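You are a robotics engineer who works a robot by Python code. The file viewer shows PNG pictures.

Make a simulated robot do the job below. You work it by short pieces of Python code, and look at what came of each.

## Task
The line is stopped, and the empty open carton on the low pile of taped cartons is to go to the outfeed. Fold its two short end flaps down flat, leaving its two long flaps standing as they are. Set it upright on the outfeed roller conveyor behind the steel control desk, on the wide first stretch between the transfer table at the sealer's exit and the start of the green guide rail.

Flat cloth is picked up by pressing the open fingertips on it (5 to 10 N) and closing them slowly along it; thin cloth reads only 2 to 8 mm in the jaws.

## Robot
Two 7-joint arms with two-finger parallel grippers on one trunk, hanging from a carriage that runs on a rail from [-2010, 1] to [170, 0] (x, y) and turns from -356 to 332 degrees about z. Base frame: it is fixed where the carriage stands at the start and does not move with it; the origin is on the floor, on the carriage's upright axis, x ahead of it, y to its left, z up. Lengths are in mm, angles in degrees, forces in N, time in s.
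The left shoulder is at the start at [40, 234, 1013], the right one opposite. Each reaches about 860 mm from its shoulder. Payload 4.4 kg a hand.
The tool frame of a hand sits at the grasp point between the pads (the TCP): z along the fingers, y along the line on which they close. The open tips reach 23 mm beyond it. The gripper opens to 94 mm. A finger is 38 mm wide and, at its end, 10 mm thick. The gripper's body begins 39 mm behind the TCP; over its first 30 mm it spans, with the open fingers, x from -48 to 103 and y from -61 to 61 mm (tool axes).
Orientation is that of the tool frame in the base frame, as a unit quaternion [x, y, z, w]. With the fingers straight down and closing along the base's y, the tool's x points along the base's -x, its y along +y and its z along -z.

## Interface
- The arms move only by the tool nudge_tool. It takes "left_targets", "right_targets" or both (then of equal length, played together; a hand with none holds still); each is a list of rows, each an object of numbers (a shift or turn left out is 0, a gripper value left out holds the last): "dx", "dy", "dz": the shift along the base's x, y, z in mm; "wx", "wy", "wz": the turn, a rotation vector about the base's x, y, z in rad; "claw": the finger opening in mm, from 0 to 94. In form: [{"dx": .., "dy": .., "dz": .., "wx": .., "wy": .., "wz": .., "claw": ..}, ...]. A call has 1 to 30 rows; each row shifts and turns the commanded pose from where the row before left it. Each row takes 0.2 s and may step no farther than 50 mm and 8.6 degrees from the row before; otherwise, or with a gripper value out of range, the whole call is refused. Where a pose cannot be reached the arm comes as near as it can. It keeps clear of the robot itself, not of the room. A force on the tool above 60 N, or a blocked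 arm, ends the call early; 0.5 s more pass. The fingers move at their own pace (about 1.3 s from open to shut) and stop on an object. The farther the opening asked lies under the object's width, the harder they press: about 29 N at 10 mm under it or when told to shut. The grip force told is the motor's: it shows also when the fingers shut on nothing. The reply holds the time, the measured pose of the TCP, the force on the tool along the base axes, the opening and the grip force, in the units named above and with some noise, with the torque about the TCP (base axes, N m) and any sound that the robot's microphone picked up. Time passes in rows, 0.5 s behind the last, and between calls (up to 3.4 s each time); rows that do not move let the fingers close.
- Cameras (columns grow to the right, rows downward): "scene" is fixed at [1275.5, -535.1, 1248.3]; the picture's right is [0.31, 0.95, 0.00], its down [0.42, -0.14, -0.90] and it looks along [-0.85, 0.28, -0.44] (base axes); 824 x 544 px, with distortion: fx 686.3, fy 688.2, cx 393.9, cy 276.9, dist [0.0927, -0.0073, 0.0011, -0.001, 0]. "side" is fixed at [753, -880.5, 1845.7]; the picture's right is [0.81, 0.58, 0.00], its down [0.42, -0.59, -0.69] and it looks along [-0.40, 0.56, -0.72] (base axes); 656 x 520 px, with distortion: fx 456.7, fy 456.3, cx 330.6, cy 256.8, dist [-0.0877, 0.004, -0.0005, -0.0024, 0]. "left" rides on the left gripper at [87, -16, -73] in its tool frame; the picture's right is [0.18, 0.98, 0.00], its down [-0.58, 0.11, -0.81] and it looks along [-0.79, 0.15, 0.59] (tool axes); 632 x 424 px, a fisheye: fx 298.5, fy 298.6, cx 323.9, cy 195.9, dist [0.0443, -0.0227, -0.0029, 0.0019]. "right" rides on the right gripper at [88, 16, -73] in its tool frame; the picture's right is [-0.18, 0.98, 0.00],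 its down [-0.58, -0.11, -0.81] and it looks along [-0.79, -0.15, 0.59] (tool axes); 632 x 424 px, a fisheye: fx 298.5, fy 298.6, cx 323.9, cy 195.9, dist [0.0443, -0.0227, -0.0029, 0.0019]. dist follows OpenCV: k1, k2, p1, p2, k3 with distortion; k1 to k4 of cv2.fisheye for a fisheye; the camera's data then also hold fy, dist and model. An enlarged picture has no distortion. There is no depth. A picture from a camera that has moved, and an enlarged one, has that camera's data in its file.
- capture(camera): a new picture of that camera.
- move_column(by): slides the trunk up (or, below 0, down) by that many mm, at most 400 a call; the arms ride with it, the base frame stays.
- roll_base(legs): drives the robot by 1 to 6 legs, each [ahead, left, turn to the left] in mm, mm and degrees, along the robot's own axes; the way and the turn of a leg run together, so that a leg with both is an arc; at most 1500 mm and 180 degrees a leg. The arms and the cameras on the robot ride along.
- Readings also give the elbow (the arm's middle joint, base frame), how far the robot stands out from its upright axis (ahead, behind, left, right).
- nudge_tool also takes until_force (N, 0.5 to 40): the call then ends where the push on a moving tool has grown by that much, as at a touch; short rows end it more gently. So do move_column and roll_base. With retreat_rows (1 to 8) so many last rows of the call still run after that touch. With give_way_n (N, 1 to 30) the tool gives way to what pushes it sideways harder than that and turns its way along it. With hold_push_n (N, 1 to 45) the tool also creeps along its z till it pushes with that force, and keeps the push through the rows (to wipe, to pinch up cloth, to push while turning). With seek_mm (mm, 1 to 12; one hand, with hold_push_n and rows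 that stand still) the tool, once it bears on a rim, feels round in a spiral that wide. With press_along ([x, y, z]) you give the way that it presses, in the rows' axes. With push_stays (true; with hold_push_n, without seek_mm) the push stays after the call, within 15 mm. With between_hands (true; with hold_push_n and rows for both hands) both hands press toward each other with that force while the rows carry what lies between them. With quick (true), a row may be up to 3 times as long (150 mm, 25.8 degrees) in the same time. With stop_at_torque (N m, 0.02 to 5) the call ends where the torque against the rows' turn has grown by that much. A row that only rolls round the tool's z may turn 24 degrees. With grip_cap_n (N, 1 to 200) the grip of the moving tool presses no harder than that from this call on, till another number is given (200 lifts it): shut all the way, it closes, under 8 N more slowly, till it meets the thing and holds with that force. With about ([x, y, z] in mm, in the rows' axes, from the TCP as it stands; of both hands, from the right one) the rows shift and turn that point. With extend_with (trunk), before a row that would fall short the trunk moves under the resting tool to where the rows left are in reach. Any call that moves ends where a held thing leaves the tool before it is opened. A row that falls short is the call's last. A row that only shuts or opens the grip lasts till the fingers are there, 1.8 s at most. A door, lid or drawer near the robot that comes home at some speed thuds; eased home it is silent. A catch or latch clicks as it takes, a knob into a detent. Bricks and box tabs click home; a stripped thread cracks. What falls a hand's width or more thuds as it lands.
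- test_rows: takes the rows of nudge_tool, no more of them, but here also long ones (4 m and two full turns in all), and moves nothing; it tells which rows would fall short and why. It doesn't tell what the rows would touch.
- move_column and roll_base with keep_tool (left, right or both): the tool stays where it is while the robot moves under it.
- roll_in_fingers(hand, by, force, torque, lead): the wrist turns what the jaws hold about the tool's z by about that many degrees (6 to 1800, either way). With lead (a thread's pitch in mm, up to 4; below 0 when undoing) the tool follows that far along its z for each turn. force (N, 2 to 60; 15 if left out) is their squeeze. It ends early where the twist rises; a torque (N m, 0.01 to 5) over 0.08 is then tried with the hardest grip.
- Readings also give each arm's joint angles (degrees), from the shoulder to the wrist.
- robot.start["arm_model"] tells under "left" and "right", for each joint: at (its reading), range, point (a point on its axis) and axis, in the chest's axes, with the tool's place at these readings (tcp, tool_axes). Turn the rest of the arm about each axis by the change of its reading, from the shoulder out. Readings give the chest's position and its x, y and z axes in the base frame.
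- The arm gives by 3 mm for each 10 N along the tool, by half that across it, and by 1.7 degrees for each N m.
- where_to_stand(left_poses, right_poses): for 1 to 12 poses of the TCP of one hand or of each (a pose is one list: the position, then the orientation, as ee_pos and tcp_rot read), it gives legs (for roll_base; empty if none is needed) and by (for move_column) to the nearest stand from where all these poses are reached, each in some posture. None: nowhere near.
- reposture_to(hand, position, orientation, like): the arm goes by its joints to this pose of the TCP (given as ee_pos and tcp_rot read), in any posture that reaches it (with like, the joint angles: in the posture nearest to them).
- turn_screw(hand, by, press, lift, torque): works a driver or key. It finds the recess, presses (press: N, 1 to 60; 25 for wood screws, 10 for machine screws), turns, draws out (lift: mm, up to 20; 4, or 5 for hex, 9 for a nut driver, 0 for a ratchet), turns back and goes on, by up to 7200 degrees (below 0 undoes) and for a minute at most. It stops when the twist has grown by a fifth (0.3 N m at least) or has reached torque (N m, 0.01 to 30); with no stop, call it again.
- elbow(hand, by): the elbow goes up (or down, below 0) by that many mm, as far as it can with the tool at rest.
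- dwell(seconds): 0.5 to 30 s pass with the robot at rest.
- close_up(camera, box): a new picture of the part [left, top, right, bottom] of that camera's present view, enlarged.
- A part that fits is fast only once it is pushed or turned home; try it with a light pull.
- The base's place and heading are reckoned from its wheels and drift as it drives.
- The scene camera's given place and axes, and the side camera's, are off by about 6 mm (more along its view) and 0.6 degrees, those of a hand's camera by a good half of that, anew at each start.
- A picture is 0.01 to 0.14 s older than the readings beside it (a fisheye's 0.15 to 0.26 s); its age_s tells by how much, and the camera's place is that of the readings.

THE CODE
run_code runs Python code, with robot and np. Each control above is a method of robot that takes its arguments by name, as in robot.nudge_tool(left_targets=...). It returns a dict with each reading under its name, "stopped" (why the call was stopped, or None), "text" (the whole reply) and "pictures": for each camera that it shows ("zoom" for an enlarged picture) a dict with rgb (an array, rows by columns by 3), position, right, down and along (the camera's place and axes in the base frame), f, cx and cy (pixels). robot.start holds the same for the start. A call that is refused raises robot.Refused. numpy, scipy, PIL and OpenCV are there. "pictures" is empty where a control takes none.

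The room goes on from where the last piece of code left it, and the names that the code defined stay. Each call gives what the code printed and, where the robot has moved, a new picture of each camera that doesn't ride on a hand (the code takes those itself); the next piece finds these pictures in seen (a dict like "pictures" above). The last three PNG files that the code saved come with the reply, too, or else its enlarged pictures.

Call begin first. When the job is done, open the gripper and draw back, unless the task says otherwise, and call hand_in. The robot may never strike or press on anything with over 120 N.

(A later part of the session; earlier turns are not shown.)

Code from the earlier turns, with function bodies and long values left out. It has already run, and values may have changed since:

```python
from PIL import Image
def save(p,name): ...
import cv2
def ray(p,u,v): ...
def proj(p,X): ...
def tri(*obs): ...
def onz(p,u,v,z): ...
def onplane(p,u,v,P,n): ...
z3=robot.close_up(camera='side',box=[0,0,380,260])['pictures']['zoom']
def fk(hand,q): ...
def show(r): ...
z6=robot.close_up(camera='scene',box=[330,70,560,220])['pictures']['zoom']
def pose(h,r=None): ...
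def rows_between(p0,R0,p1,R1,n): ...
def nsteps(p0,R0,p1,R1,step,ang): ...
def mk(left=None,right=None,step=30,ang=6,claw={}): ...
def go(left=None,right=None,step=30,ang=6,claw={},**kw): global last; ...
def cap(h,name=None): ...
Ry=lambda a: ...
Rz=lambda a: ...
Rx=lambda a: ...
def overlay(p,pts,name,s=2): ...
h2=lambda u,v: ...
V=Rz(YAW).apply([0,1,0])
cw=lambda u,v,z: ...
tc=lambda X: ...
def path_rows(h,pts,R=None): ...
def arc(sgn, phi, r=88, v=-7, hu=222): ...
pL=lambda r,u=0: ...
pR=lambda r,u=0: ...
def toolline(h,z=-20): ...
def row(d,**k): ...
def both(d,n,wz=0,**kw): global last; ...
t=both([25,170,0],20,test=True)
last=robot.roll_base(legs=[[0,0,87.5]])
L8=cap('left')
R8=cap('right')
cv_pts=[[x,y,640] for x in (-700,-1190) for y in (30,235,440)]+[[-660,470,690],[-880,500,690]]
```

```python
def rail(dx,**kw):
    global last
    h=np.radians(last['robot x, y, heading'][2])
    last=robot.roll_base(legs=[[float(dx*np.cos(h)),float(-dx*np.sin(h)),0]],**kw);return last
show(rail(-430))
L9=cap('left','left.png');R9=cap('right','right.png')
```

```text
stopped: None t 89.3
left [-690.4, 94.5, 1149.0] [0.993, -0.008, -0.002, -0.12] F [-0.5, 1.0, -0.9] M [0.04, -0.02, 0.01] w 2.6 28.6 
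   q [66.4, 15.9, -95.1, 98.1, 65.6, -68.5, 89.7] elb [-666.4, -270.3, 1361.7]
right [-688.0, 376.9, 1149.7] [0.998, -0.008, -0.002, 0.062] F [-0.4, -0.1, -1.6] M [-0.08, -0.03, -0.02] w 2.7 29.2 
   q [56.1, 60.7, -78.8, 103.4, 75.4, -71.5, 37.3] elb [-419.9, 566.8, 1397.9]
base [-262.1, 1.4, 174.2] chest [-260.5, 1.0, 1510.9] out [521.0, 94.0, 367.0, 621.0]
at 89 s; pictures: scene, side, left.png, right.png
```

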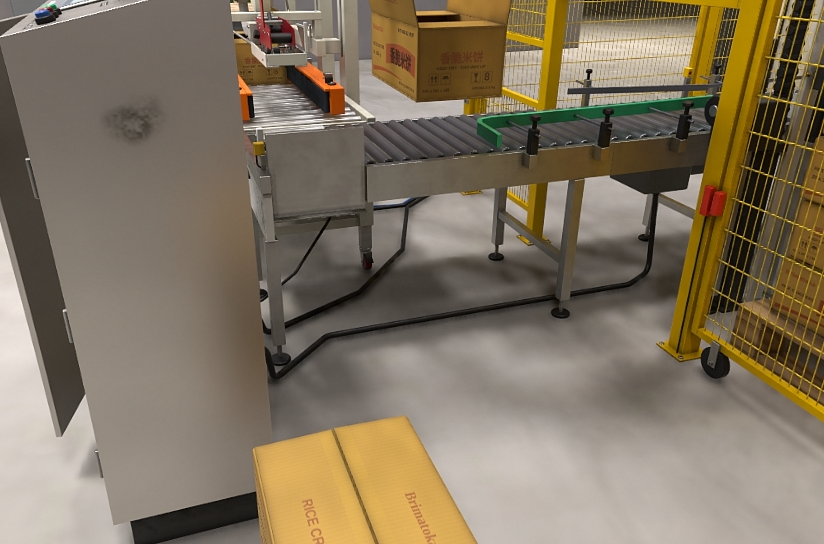

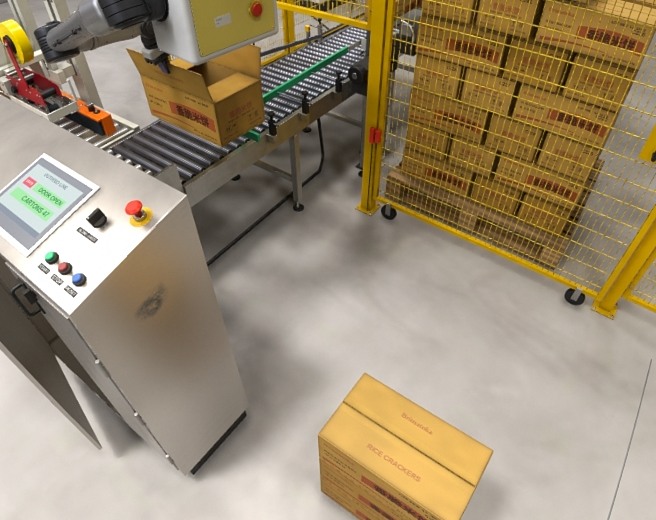

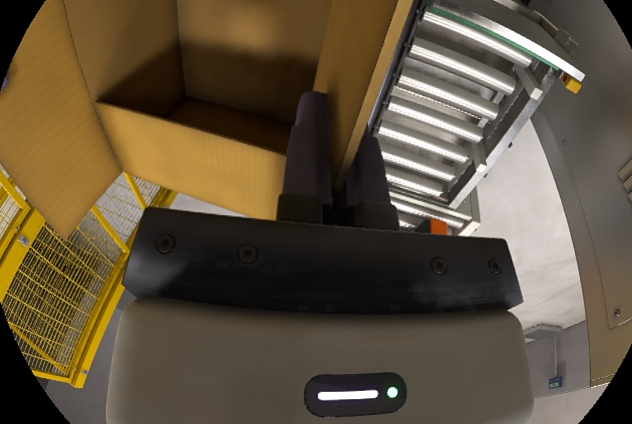

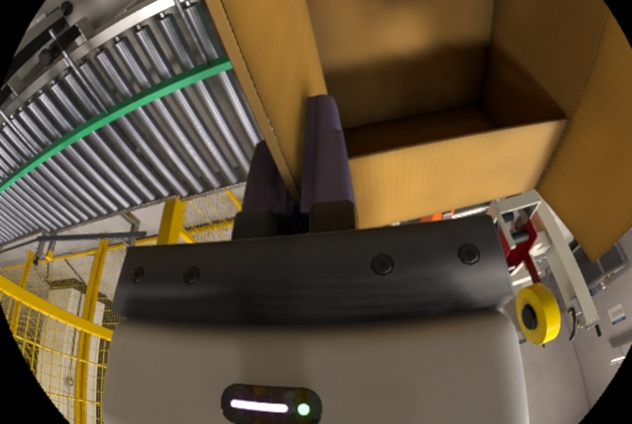

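```python
def ortho(p,z,x0=-1400,x1=-550,y0=-350,y1=1100,res=1.5):
    # columns: y, rows: x (far at top)
    ys=np.arange(y0,y1,res);xs=np.arange(x0,x1,res)
    YY,XX=np.meshgrid(ys,xs)
    uv=proj(p,np.stack([XX.ravel(),YY.ravel(),np.full(XX.size,z)],1)).astype(np.float32)
    im=cv2.remap(np.asarray(p['rgb']).astype(np.uint8),uv[:,0].reshape(XX.shape),uv[:,1].reshape(XX.shape),cv2.INTER_CUBIC)
    for x in range(int(np.ceil(x0/100))*100,x1,100):
        r_=int((x-x0)/res);cv2.line(im,(0,r_),(im.shape[1],r_),(0,255,255),1);cv2.putText(im,str(x),(2,r_-2),0,0.4,(255,0,0),1)
    for y in range(int(np.ceil(y0/100))*100,y1,100):
        c_=int((y-y0)/res);cv2.line(im,(c_,0),(c_,im.shape[0]),(0,255,255),1);cv2.putText(im,str(y),(c_+2,im.shape[0]-4),0,0.4,(255,0,0),1)
    return im
Image.fromarray(np.vstack([ortho(R8,640),ortho(R9,640)])).save('o1.png')
Image.fromarray(np.vstack([ortho(z6,640),ortho(z3,640)])).save('o2.png')
Image.fromarray(np.vstack([ortho(L9,640)])).save('o3.png')
```

```text
at 89 s; pictures: o1.png, o2.png, o3.png
```

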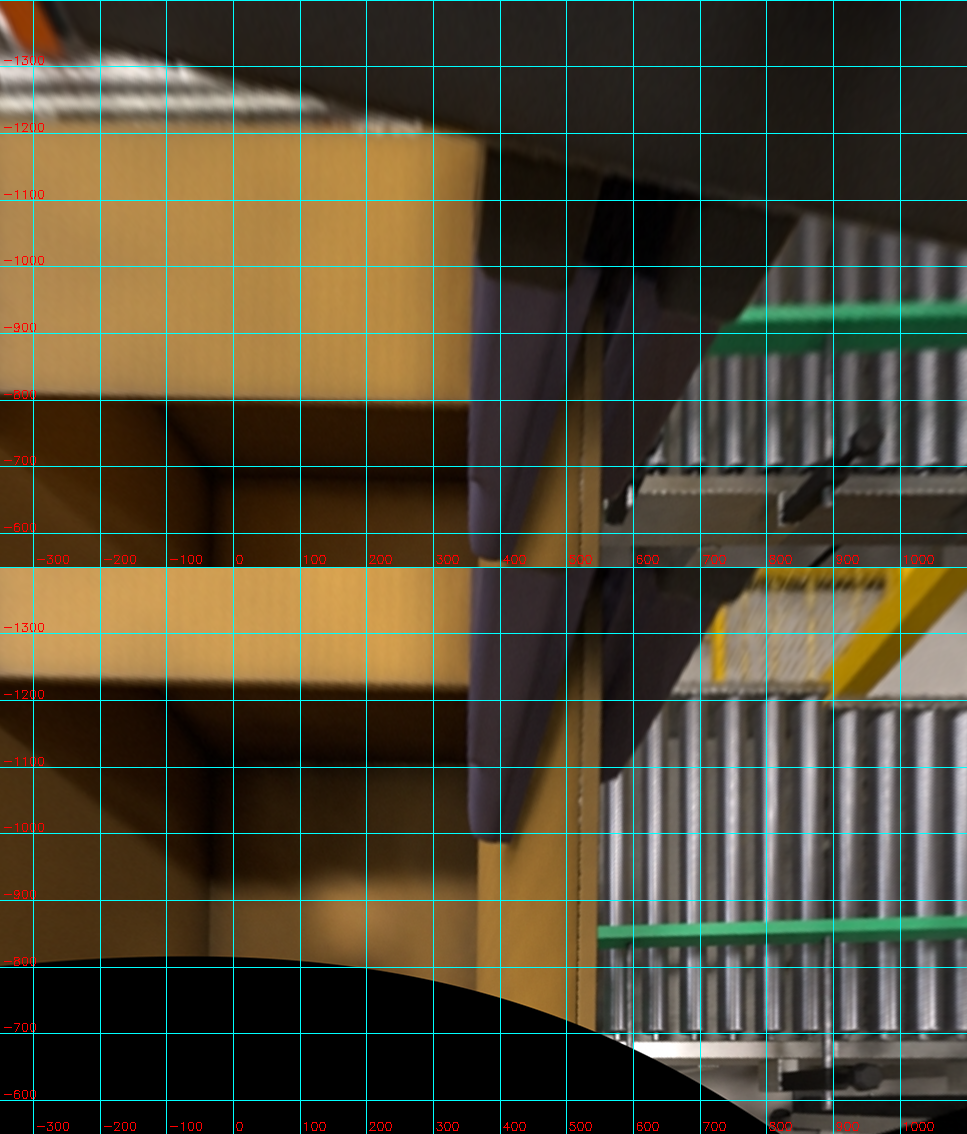

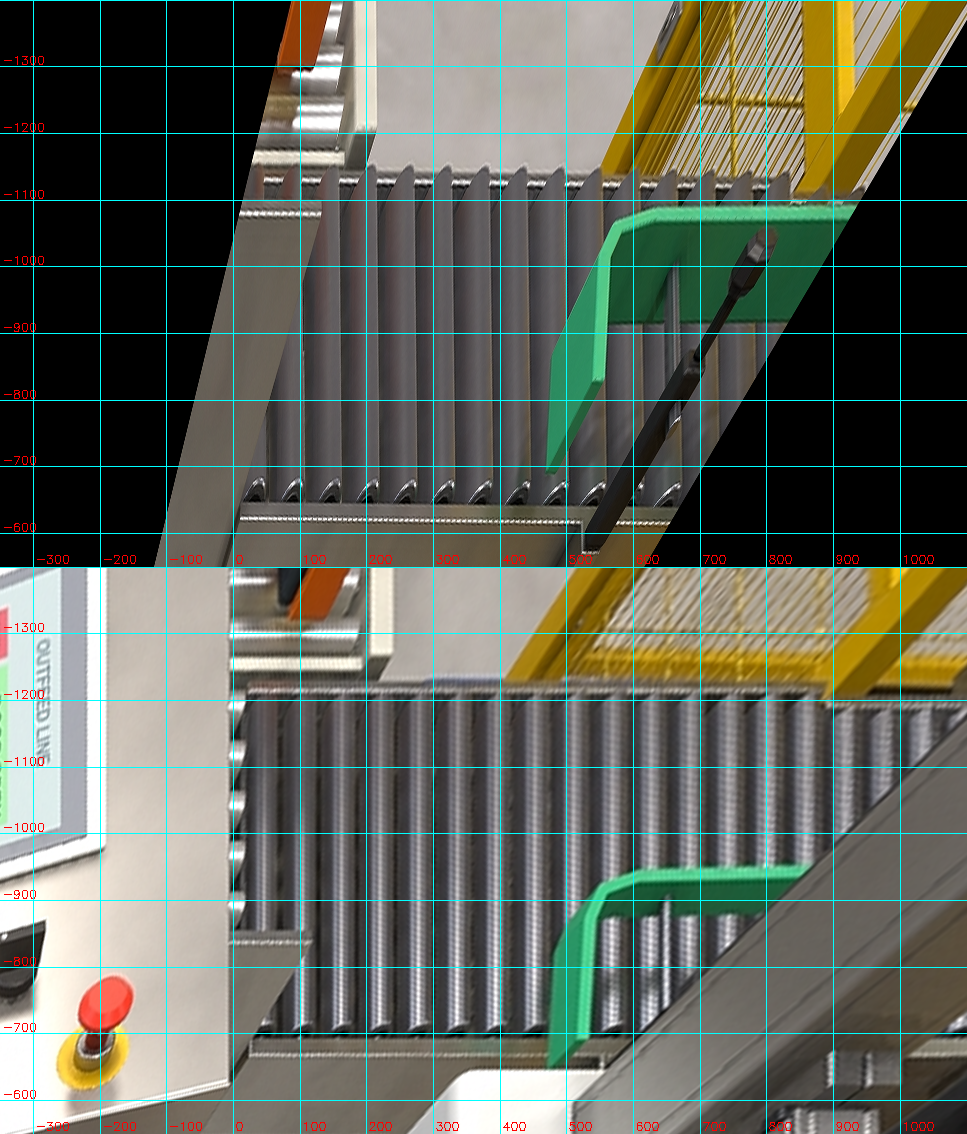

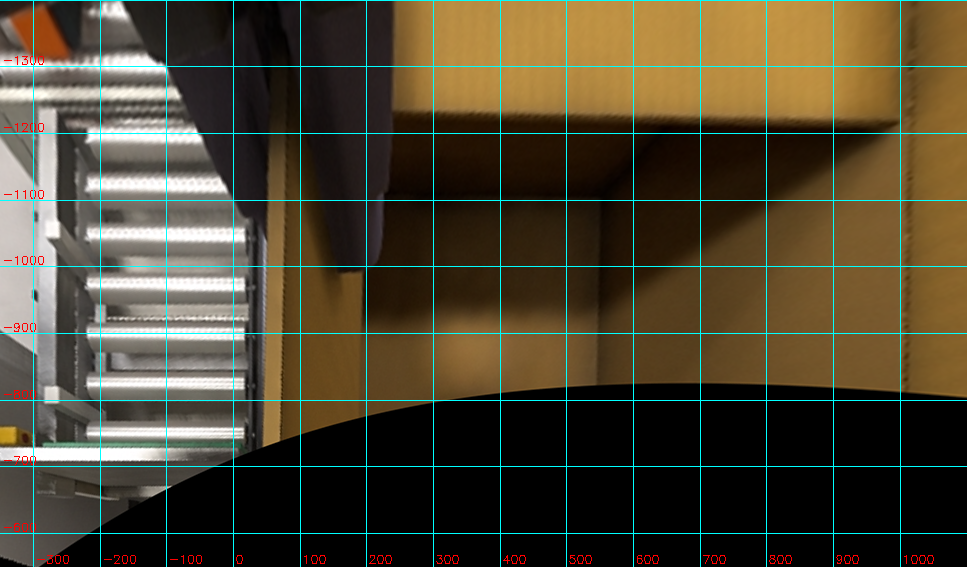

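```python
show(rail(-262))
last=robot.move_column(by=-150,until_force=6);show(last)
zb=robot.close_up(camera='scene',box=[310,30,560,220])['pictures']['zoom'];save(zb,'zb.png')
za=robot.close_up(camera='side',box=[70,20,300,220])['pictures']['zoom'];save(za,'za.png')
L10=cap('left');R10=cap('right')
Image.fromarray(np.vstack([L10['rgb'],R10['rgb']]).astype(np.uint8)).save('lr.png')
```

```text
stopped: None t 91.5
left [-956.0, 92.7, 1147.9] [0.993, -0.007, -0.001, -0.12] F [0.0, 0.9, -0.4] M [0.04, -0.01, 0.08] w 2.6 28.8 
   q [66.4, 15.9, -95.1, 98.1, 65.5, -68.5, 89.8] elb [-933.1, -267.3, 1360.0]
right [-952.6, 375.3, 1147.6] [0.998, -0.007, -0.002, 0.062] F [0.0, -1.3, -1.7] M [-0.06, -0.01, 0.0] w 2.7 29.2 
   q [56.1, 60.7, -78.8, 103.5, 75.3, -71.4, 37.3] elb [-688.9, 566.8, 1399.8]
base [-527.8, 1.2, 174.2] chest [-524.8, -0.0, 1510.1] out [519.0, 94.0, 367.0, 621.0]
stopped: None t 101.6
left [-956.4, 92.6, 998.1] [0.993, -0.008, 0.0, -0.119] F [0.5, -0.5, -1.1] M [-0.02, -0.04, 0.03] w 2.6 28.8 
   q [66.2, 15.8, -95.0, 97.9, 65.3, -68.6, 89.7] elb [-927.1, -269.0, 1212.2]
right [-954.8, 375.6, 997.6] [0.998, -0.007, -0.002, 0.062] F [-0.4, -0.7, -0.9] M [-0.02, 0.0, -0.02] w 2.7 29.0 
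   q [55.8, 60.5, -78.6, 103.3, 75.1, -71.4, 37.3] elb [-689.5, 565.3, 1248.3]
base [-528.3, 1.2, 174.2] chest [-527.0, 0.8, 1363.7] out [519.0, 94.0, 366.0, 620.0]
at 102 s; pictures: scene, side, zb.png, za.png, lr.png
```

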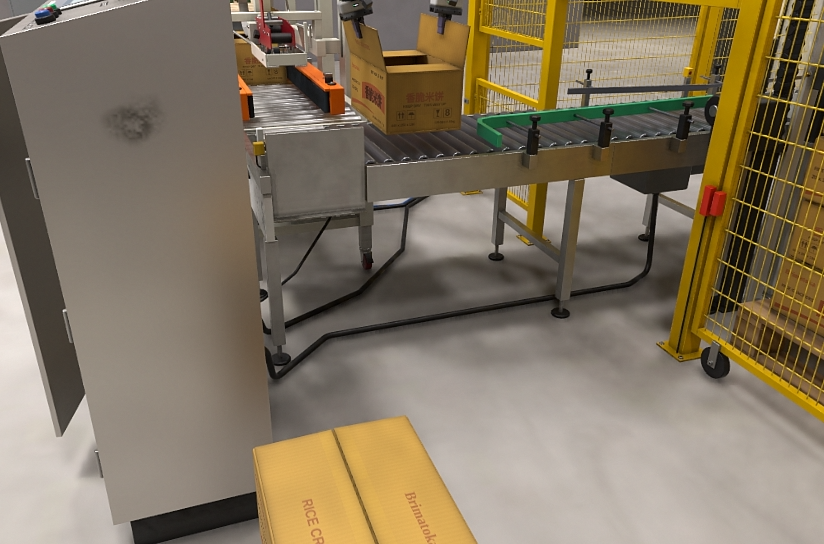

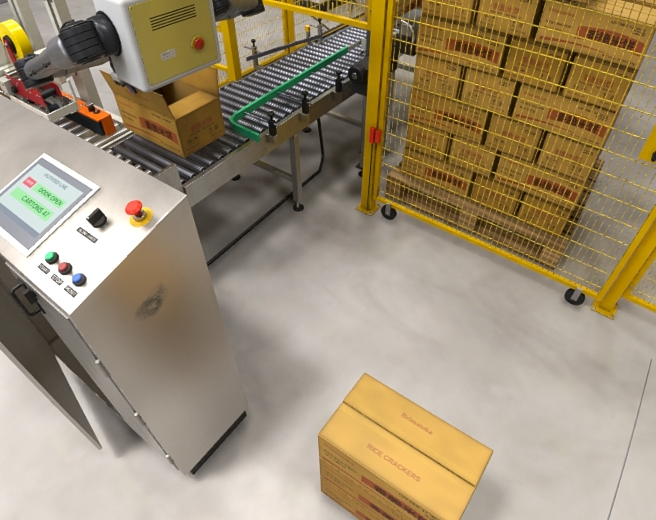

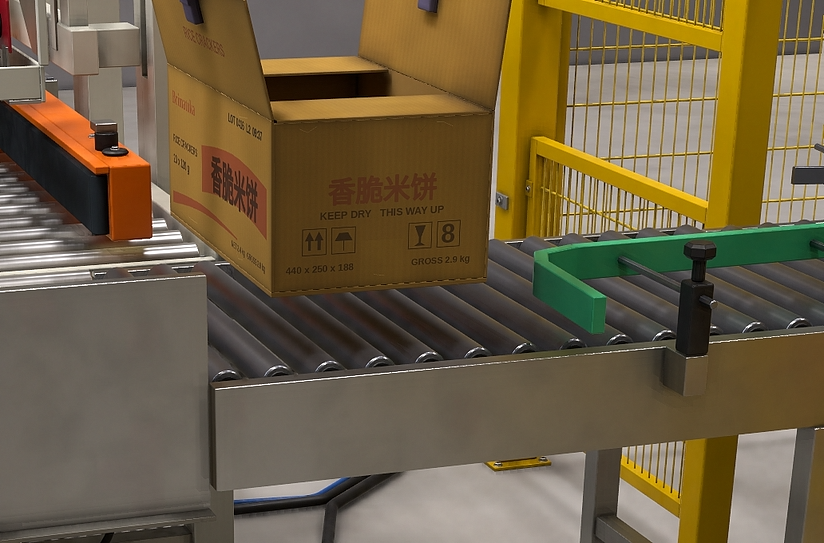

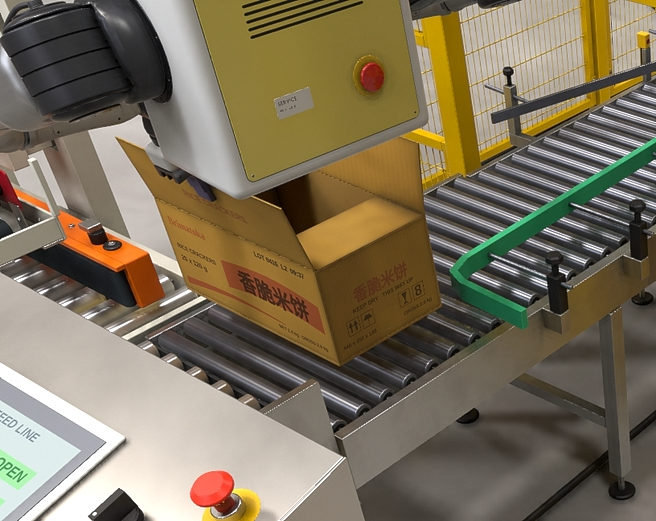

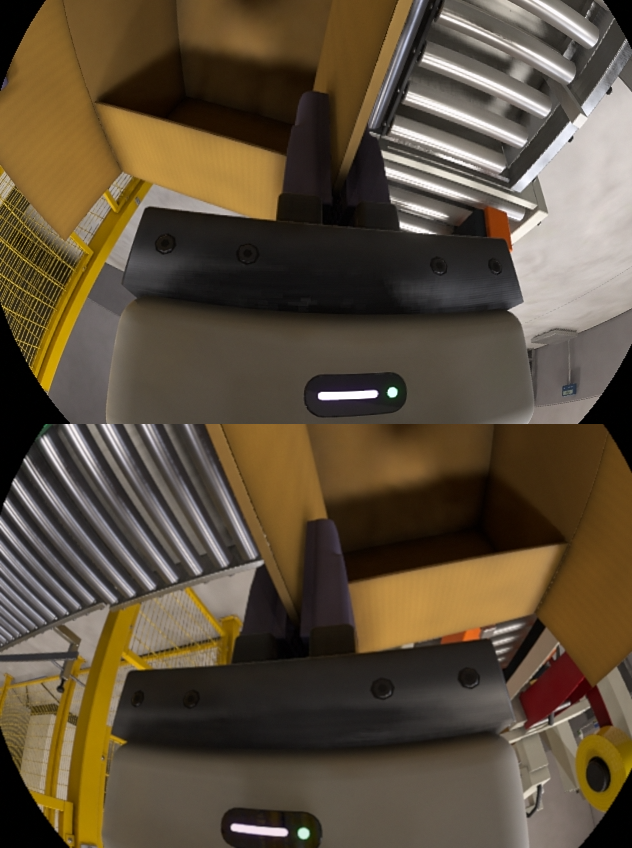

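```python
for n,a,b in (('near -y bottom',(272,297),(338,366)),('near +y bottom',(486,283),(441,305)),('far -y bottom',(171,212),(187,288)),('near -y top',(273,121),(315,270)),('frame corner',(214,386),(340,438)),('rail tip',(598,298),(524,313))):
    print(n,*tri((zb,*a),(za,*b)))
print('side cam, z=712:',[onz(za,*q,712) for q in ((338,366),(441,305),(187,288))])
print('side cam rollers z=640',[onz(za,*q,640) for q in ((362,405),(455,350),(165,332),(205,308),(440,188))])
print('R10 far roller ends',[onz(R10,*q,640) for q in ((252,139),(194,153),(130,172))])
```

```text
near -y bottom [-772.4  122.5  691.5] [3.7, 3.7]
near +y bottom [-769.6  377.4  689.1] [6.3, 6.3]
far -y bottom [-1216.    129.7   692.6] [4.8, 4.8]
near -y top [-767.4  124.4  880.7] [5.5, 5.5]
frame corner [-687.7   30.8  624.7] [4.0, 4.0]
rail tip [-597.8  429.2  708.9] [4.4, 4.4]
side cam, z=712: [array([-747.7,  109.5,  712. ]), array([-743.4,  361.4,  712. ]), array([-1187.1,   119. ,   712. ])]
side cam rollers z=640 [array([-713.5,  113.6,  640. ]), array([-701.5,  339.8,  640. ]), array([-1207.2,    54.3,   640. ]), array([-1216.4,   155.4,   640. ]), array([-1204.3,   806. ,   640. ])]
R10 far roller ends [array([-1213.1,   521.1,   640. ]), array([-1206. ,   644.1,   640. ]), array([-1200. ,   811.6,   640. ])]
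at 102 s; pictures: none, as the robot has not moved
```

```python
show(both([9,2,-45],12,wz=0.7))
last=robot.nudge_tool(left_targets=[dict(dz=-1.5)]*30,right_targets=[dict(dz=-1.5)]*30,until_force=3);show(last)
last=robot.dwell(seconds=1.5);show(last)
zb=robot.close_up(camera='scene',box=[310,30,560,220])['pictures']['zoom'];save(zb,'zb.png')
za=robot.close_up(camera='side',box=[70,20,300,220])['pictures']['zoom'];save(za,'za.png')
```

```text
stopped: None t 104.7
left [-945.7, 93.9, 952.9] [0.993, -0.003, -0.001, -0.119] F [-1.1, -0.1, -1.3] M [-0.01, -0.02, 0.14] w 2.6 29.1 
   q [61.8, 14.7, -96.7, 94.5, 61.2, -65.7, 89.6] elb [-918.1, -260.0, 1183.2]
right [-945.9, 376.8, 953.0] [0.998, -0.003, 0.0, 0.062] F [0.4, 1.4, -1.2] M [-0.03, 0.0, 0.03] w 2.7 29.1 
   q [51.7, 58.8, -79.8, 99.6, 72.5, -66.9, 35.4] elb [-688.4, 557.1, 1231.5]
base [-528.3, 1.2, 174.2] chest [-527.0, 0.8, 1363.7] out [513.0, 94.0, 362.0, 613.0]
  >> left_mean force: [-0.68, 0.24, -1.46]
  >> right_mean force: [0.52, -0.03, -1.68]
stopped: stopped in row 14 (right hand): the force on the tool changed by as much as was asked; the commanded pose now lies on the row's line, as far along as the tool got t 108.0
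left [-945.7, 94.9, 933.5] [0.993, -0.003, -0.001, -0.12] F [-1.3, 0.5, -1.5] M [0.01, 0.04, 0.13] w 2.6 29.4 
   q [60.2, 14.2, -97.2, 92.5, 59.9, -64.3, 88.8] elb [-914.4, -256.8, 1173.8]
right [-946.0, 378.6, 935.2] [0.998, -0.003, -0.002, 0.062] F [0.6, -0.8, 0.7] M [-0.05, 0.05, 0.07] w 2.7 29.4 
   q [50.2, 57.9, -80.1, 97.7, 71.6, -65.1, 34.7] elb [-687.7, 554.3, 1225.5]
base [-528.3, 1.2, 174.2] chest [-527.1, 0.9, 1363.7] out [512.0, 94.0, 361.0, 610.0]
stopped: None t 109.5
left [-945.5, 94.9, 933.4] [0.993, -0.003, -0.001, -0.12] F [0.2, 1.1, -1.7] M [0.03, 0.0, 0.18] w 2.6 29.0 
   q [60.2, 14.2, -97.2, 92.5, 59.9, -64.2, 88.8] elb [-913.9, -259.7, 1173.5]
right [-945.9, 379.1, 935.2] [0.998, -0.003, -0.002, 0.063] F [0.9, -1.9, -0.3] M [-0.1, 0.01, 0.05] w 2.7 28.6 
   q [50.2, 58.0, -80.0, 97.6, 71.7, -65.0, 34.5] elb [-687.7, 554.3, 1225.5]
base [-528.3, 1.2, 174.2] chest [-527.0, 0.9, 1363.7] out [512.0, 94.0, 361.0, 610.0]
  >> left_mean force: [-0.75, 0.89, -1.56]
  >> right_mean force: [0.57, -0.95, -0.61]
at 110 s; pictures: scene, side, zb.png, za.png
```

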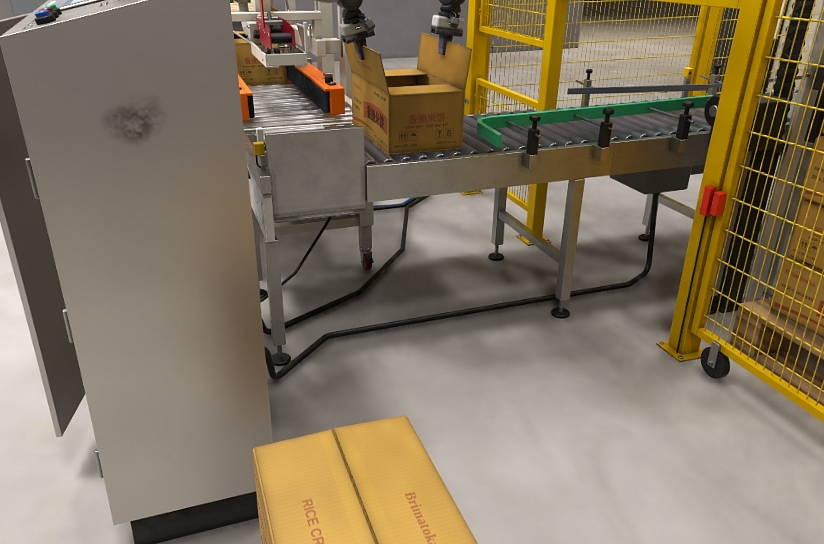

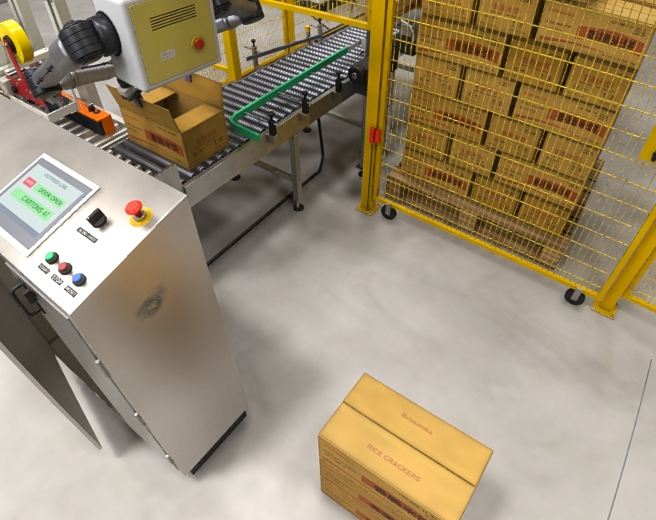

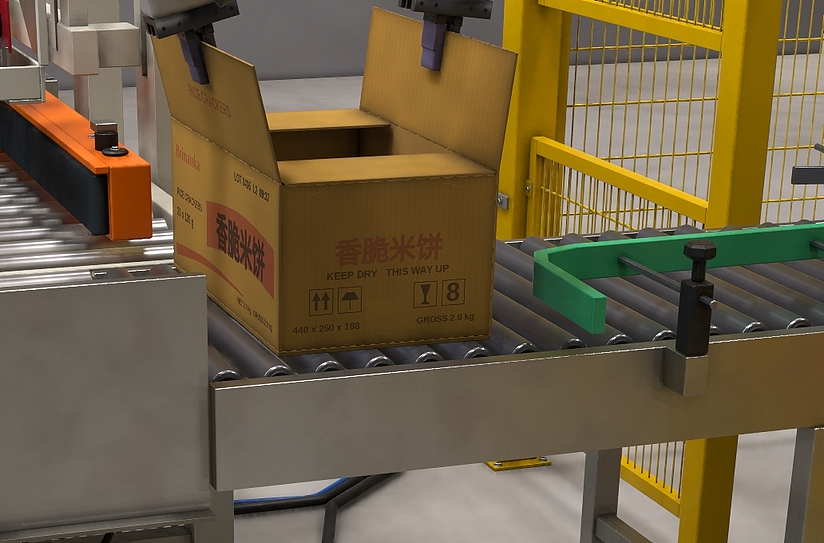

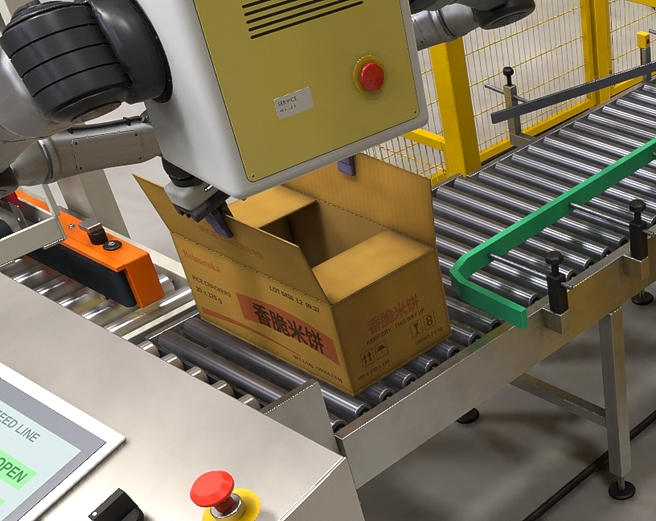

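```python
for i in range(4):
    fl=last['left_mean force'][2];fr=last['right_mean force'][2]
    if fl>-0.5 and fr>-0.5: break
    last=robot.nudge_tool(left_targets=[dict(dz=-0.9 if fl<-0.5 else 0)]+[dict()]*2,right_targets=[dict(dz=-0.5 if fr<-0.5 else 0)]+[dict()]*2)
    last=robot.dwell(seconds=1.2)
    print(last['left_ee_pos'],last['right_ee_pos'],last['left_mean force'],last['right_mean force'])
```

```text
[-945.5, 95.0, 933.0] [-945.9, 379.1, 935.2] [-0.53, 0.65, -1.08] [0.75, -0.76, -0.71]
[-944.5, 94.5, 932.6] [-945.8, 378.9, 935.3] [-0.55, -0.11, 0.27] [0.78, -0.48, 0.92]
at 113 s; pictures: scene, side
```

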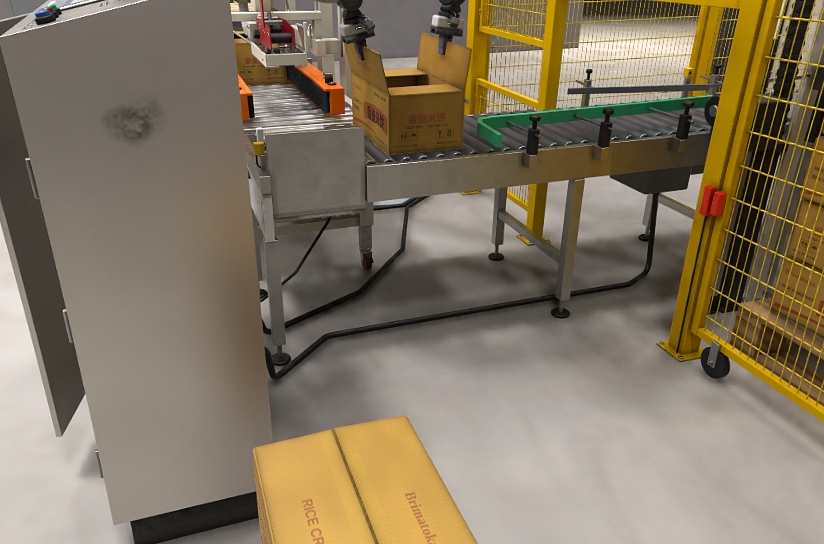

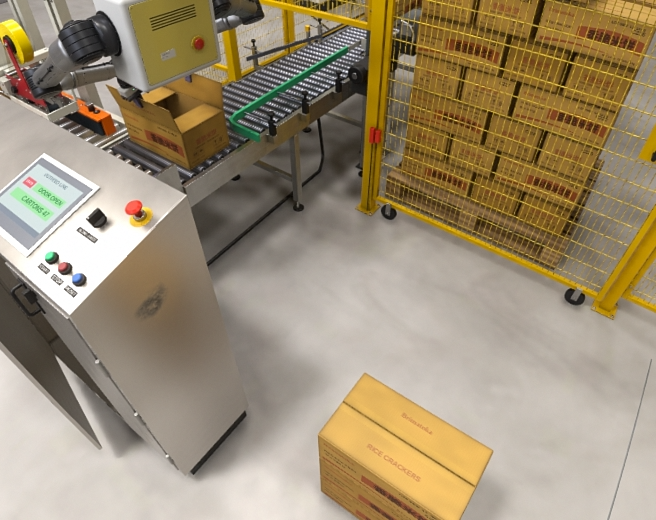

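```python
op=[dict(claw=c) for c in (8,8,14,20,30,45,60,60,60)]
last=robot.nudge_tool(left_targets=op,right_targets=op);show(last)
pl,Rl=pose('left');pr,Rr=pose('right')
show(go((pl+Rl.apply([0,0,-100]),Rl),(pr+Rr.apply([0,0,-100]),Rr),step=12))
zb=robot.close_up(camera='scene',box=[310,10,560,200])['pictures']['zoom'];save(zb,'zb.png')
za=robot.close_up(camera='side',box=[70,20,300,220])['pictures']['zoom'];save(za,'za.png')
```

```text
stopped: None t 117.1
left [-944.6, 94.5, 932.5] [0.993, -0.003, -0.001, -0.119] F [0.6, -0.3, 0.7] M [0.03, -0.01, -0.01] w 60.4 0.0 
   q [60.0, 14.2, -97.2, 92.4, 59.8, -64.2, 88.8] elb [-913.3, -259.5, 1175.2]
right [-945.2, 378.5, 935.3] [0.998, -0.003, -0.002, 0.062] F [-0.8, 0.0, -1.0] M [-0.05, -0.02, 0.01] w 60.2 0.1 
   q [50.1, 57.9, -80.0, 97.6, 71.6, -65.0, 34.5] elb [-689.5, 553.1, 1221.5]
base [-528.3, 1.2, 174.2] chest [-527.1, 0.9, 1363.7] out [512.0, 94.0, 361.0, 610.0]
  >> left_mean force: [-0.23, -0.19, 0.12]
  >> right_mean force: [0.08, -0.03, 0.23]
stopped: None t 119.3
left [-944.6, 70.4, 1031.3] [0.993, -0.003, -0.001, -0.119] F [-0.2, 0.0, -0.4] M [0.02, -0.02, 0.0] w 60.4 0.0 
   q [67.2, 19.8, -92.5, 105.6, 65.6, -72.4, 92.7] elb [-928.6, -292.6, 1221.0]
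right [-947.5, 389.1, 1034.9] [0.998, -0.003, -0.002, 0.062] F [-0.8, -0.5, -0.1] M [0.01, -0.01, 0.0] w 60.2 0.0 
   q [56.6, 64.1, -75.1, 106.6, 77.8, -75.0, 35.6] elb [-670.4, 576.5, 1263.9]
base [-528.3, 1.2, 174.2] chest [-527.4, 1.0, 1364.4] out [514.0, 94.0, 390.0, 633.0]
at 119 s; pictures: scene, side, zb.png, za.png
```

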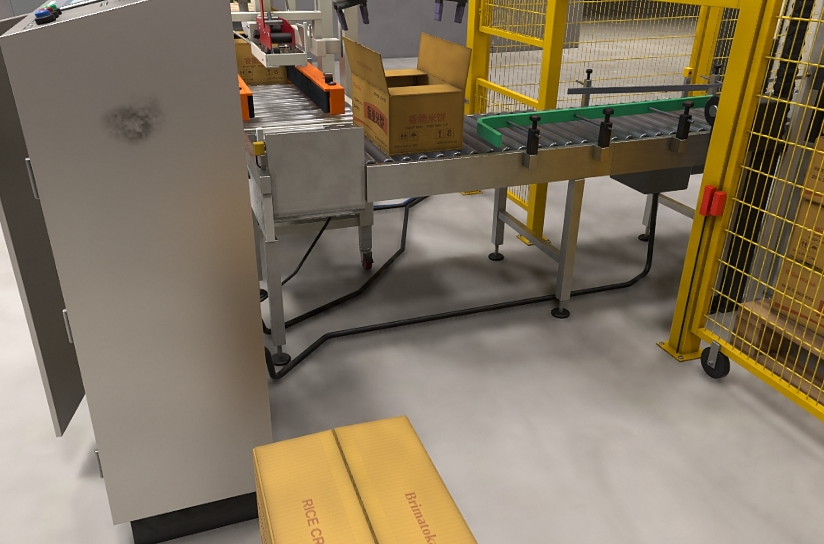

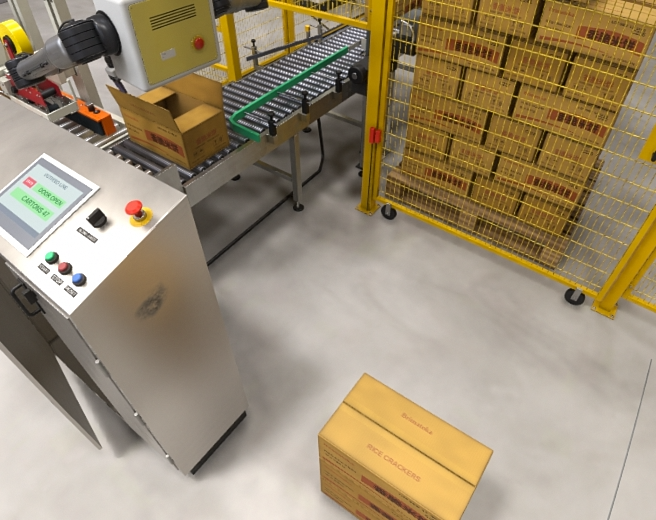

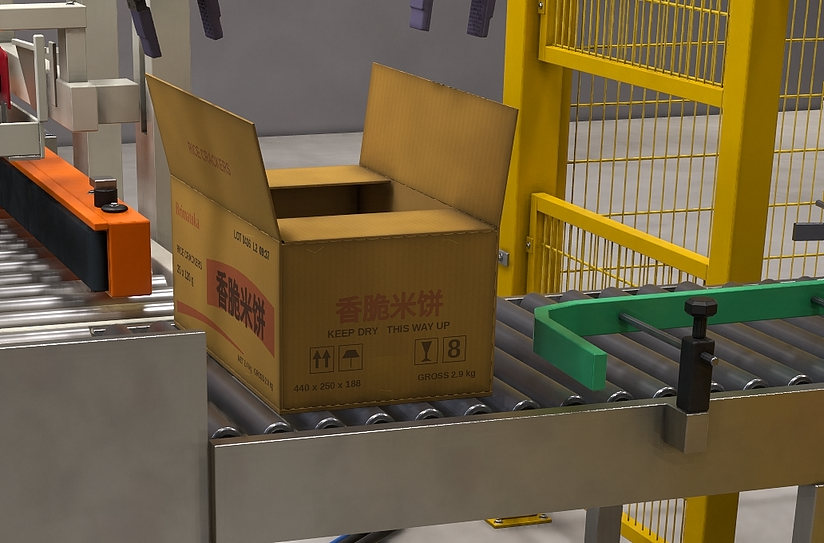

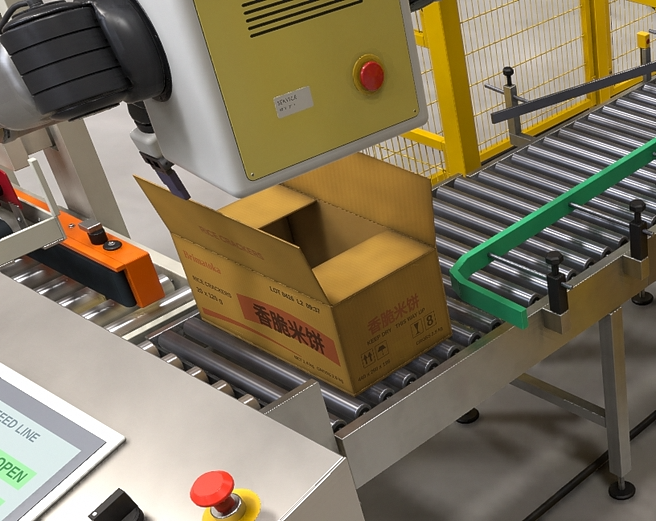

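```python
last=robot.move_column(by=130)
last=robot.nudge_tool(left_targets=[dict(claw=94)],right_targets=[dict(claw=94)])
rail(430)
last=robot.dwell(seconds=8);show(last)
zb=robot.close_up(camera='scene',box=[310,10,560,200])['pictures']['zoom'];save(zb,'zb.png')
za=robot.close_up(camera='side',box=[70,20,300,220])['pictures']['zoom'];save(za,'za.png')
L11=cap('left');R11=cap('right')
Image.fromarray(np.vstack([L11['rgb'],R11['rgb']]).astype(np.uint8)).save('lr.png')
print([onz(za,*q,650) for q in ((354,396),(450,336),(200,319))])
```

```text
stopped: None t 133.3
left [-513.7, 68.9, 1160.4] [0.993, 0.0, -0.001, -0.119] F [0.2, 0.0, 0.2] M [-0.03, -0.02, 0.02] w 94.2 0.1 
   q [67.7, 19.8, -92.9, 105.7, 66.0, -72.2, 92.8] elb [-500.7, -296.0, 1354.9]
right [-517.8, 388.2, 1165.2] [0.998, 0.0, -0.001, 0.062] F [-0.2, 0.2, 0.3] M [-0.02, 0.02, 0.0] w 93.9 0.0 
   q [57.7, 64.3, -76.3, 106.7, 78.2, -74.7, 35.7] elb [-248.2, 573.2, 1396.3]
base [-99.8, -0.9, 174.8] chest [-95.4, -0.5, 1492.8] out [514.0, 94.0, 390.0, 634.0]
  >> left_mean force: [0.01, -0.02, -0.1]
  >> right_mean force: [-0.04, 0.1, -0.03]
[array([-733.7,  115.8,  650. ]), array([-731.3,  358.9,  650. ]), array([-1174.5,   115.5,   650. ])]
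at 133 s; pictures: scene, side, zb.png, za.png, lr.png
```

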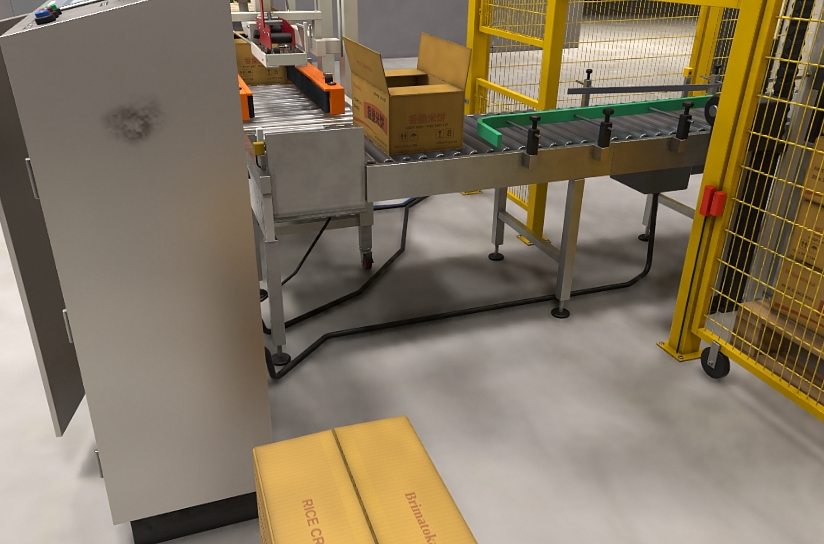

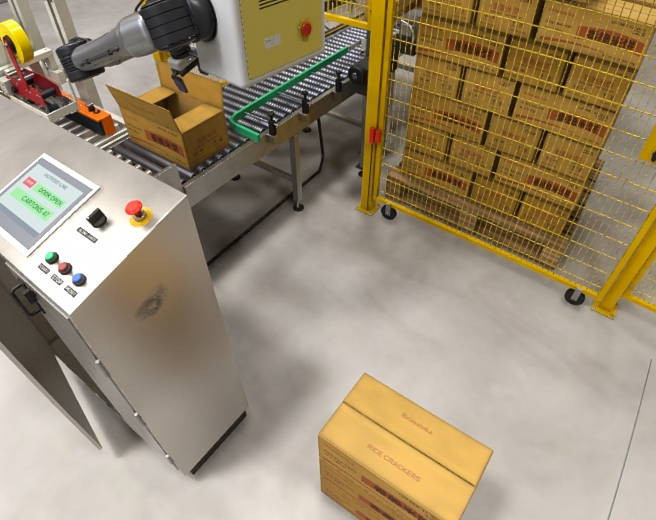

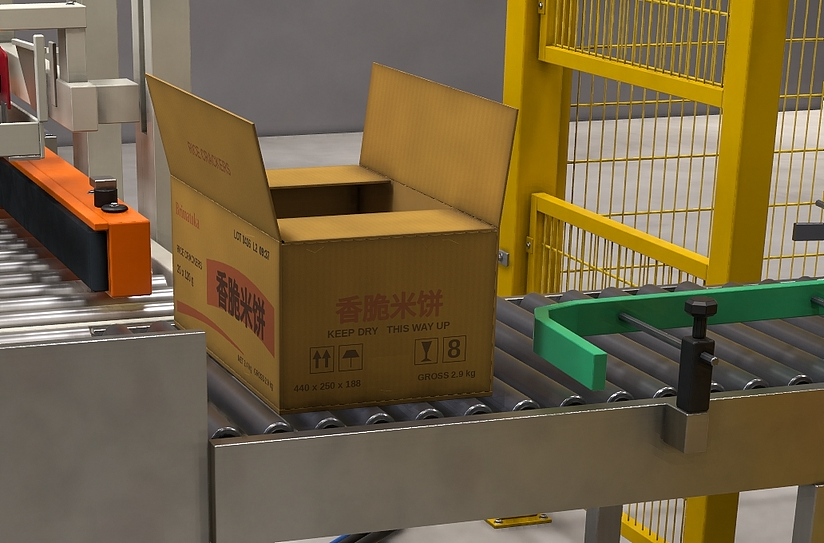

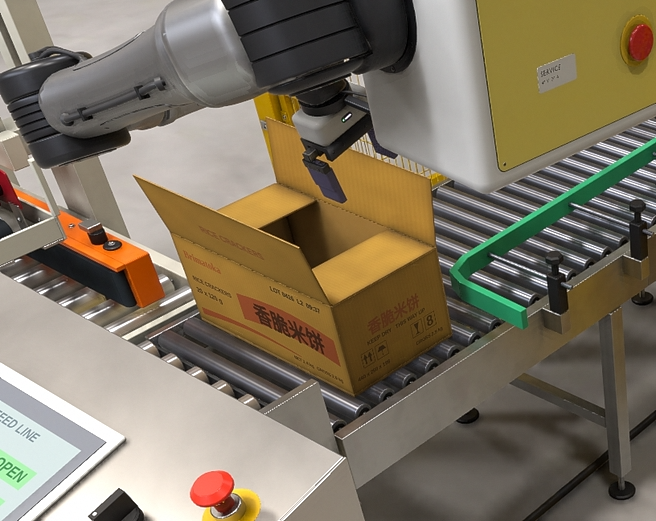

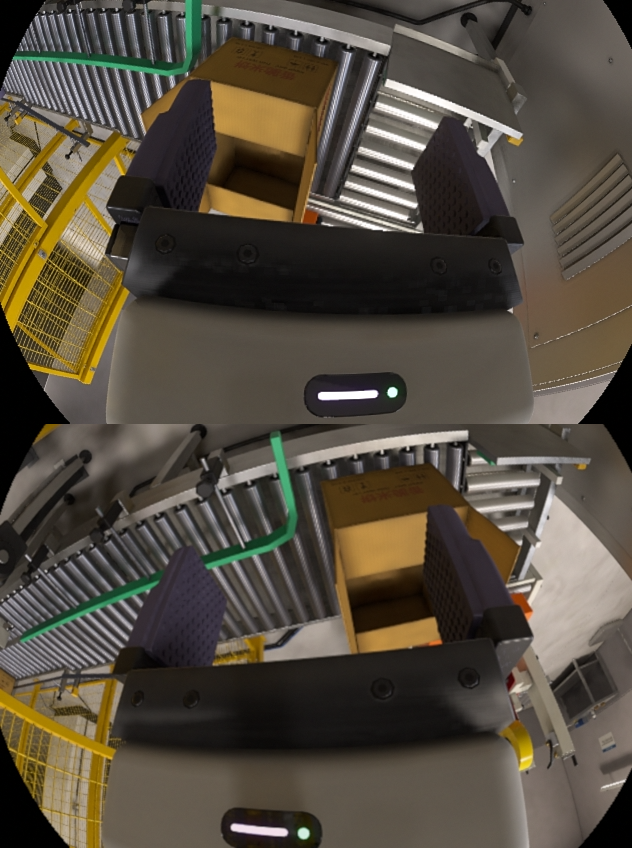

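Request:
hand_in()

```text
Handed in.
```

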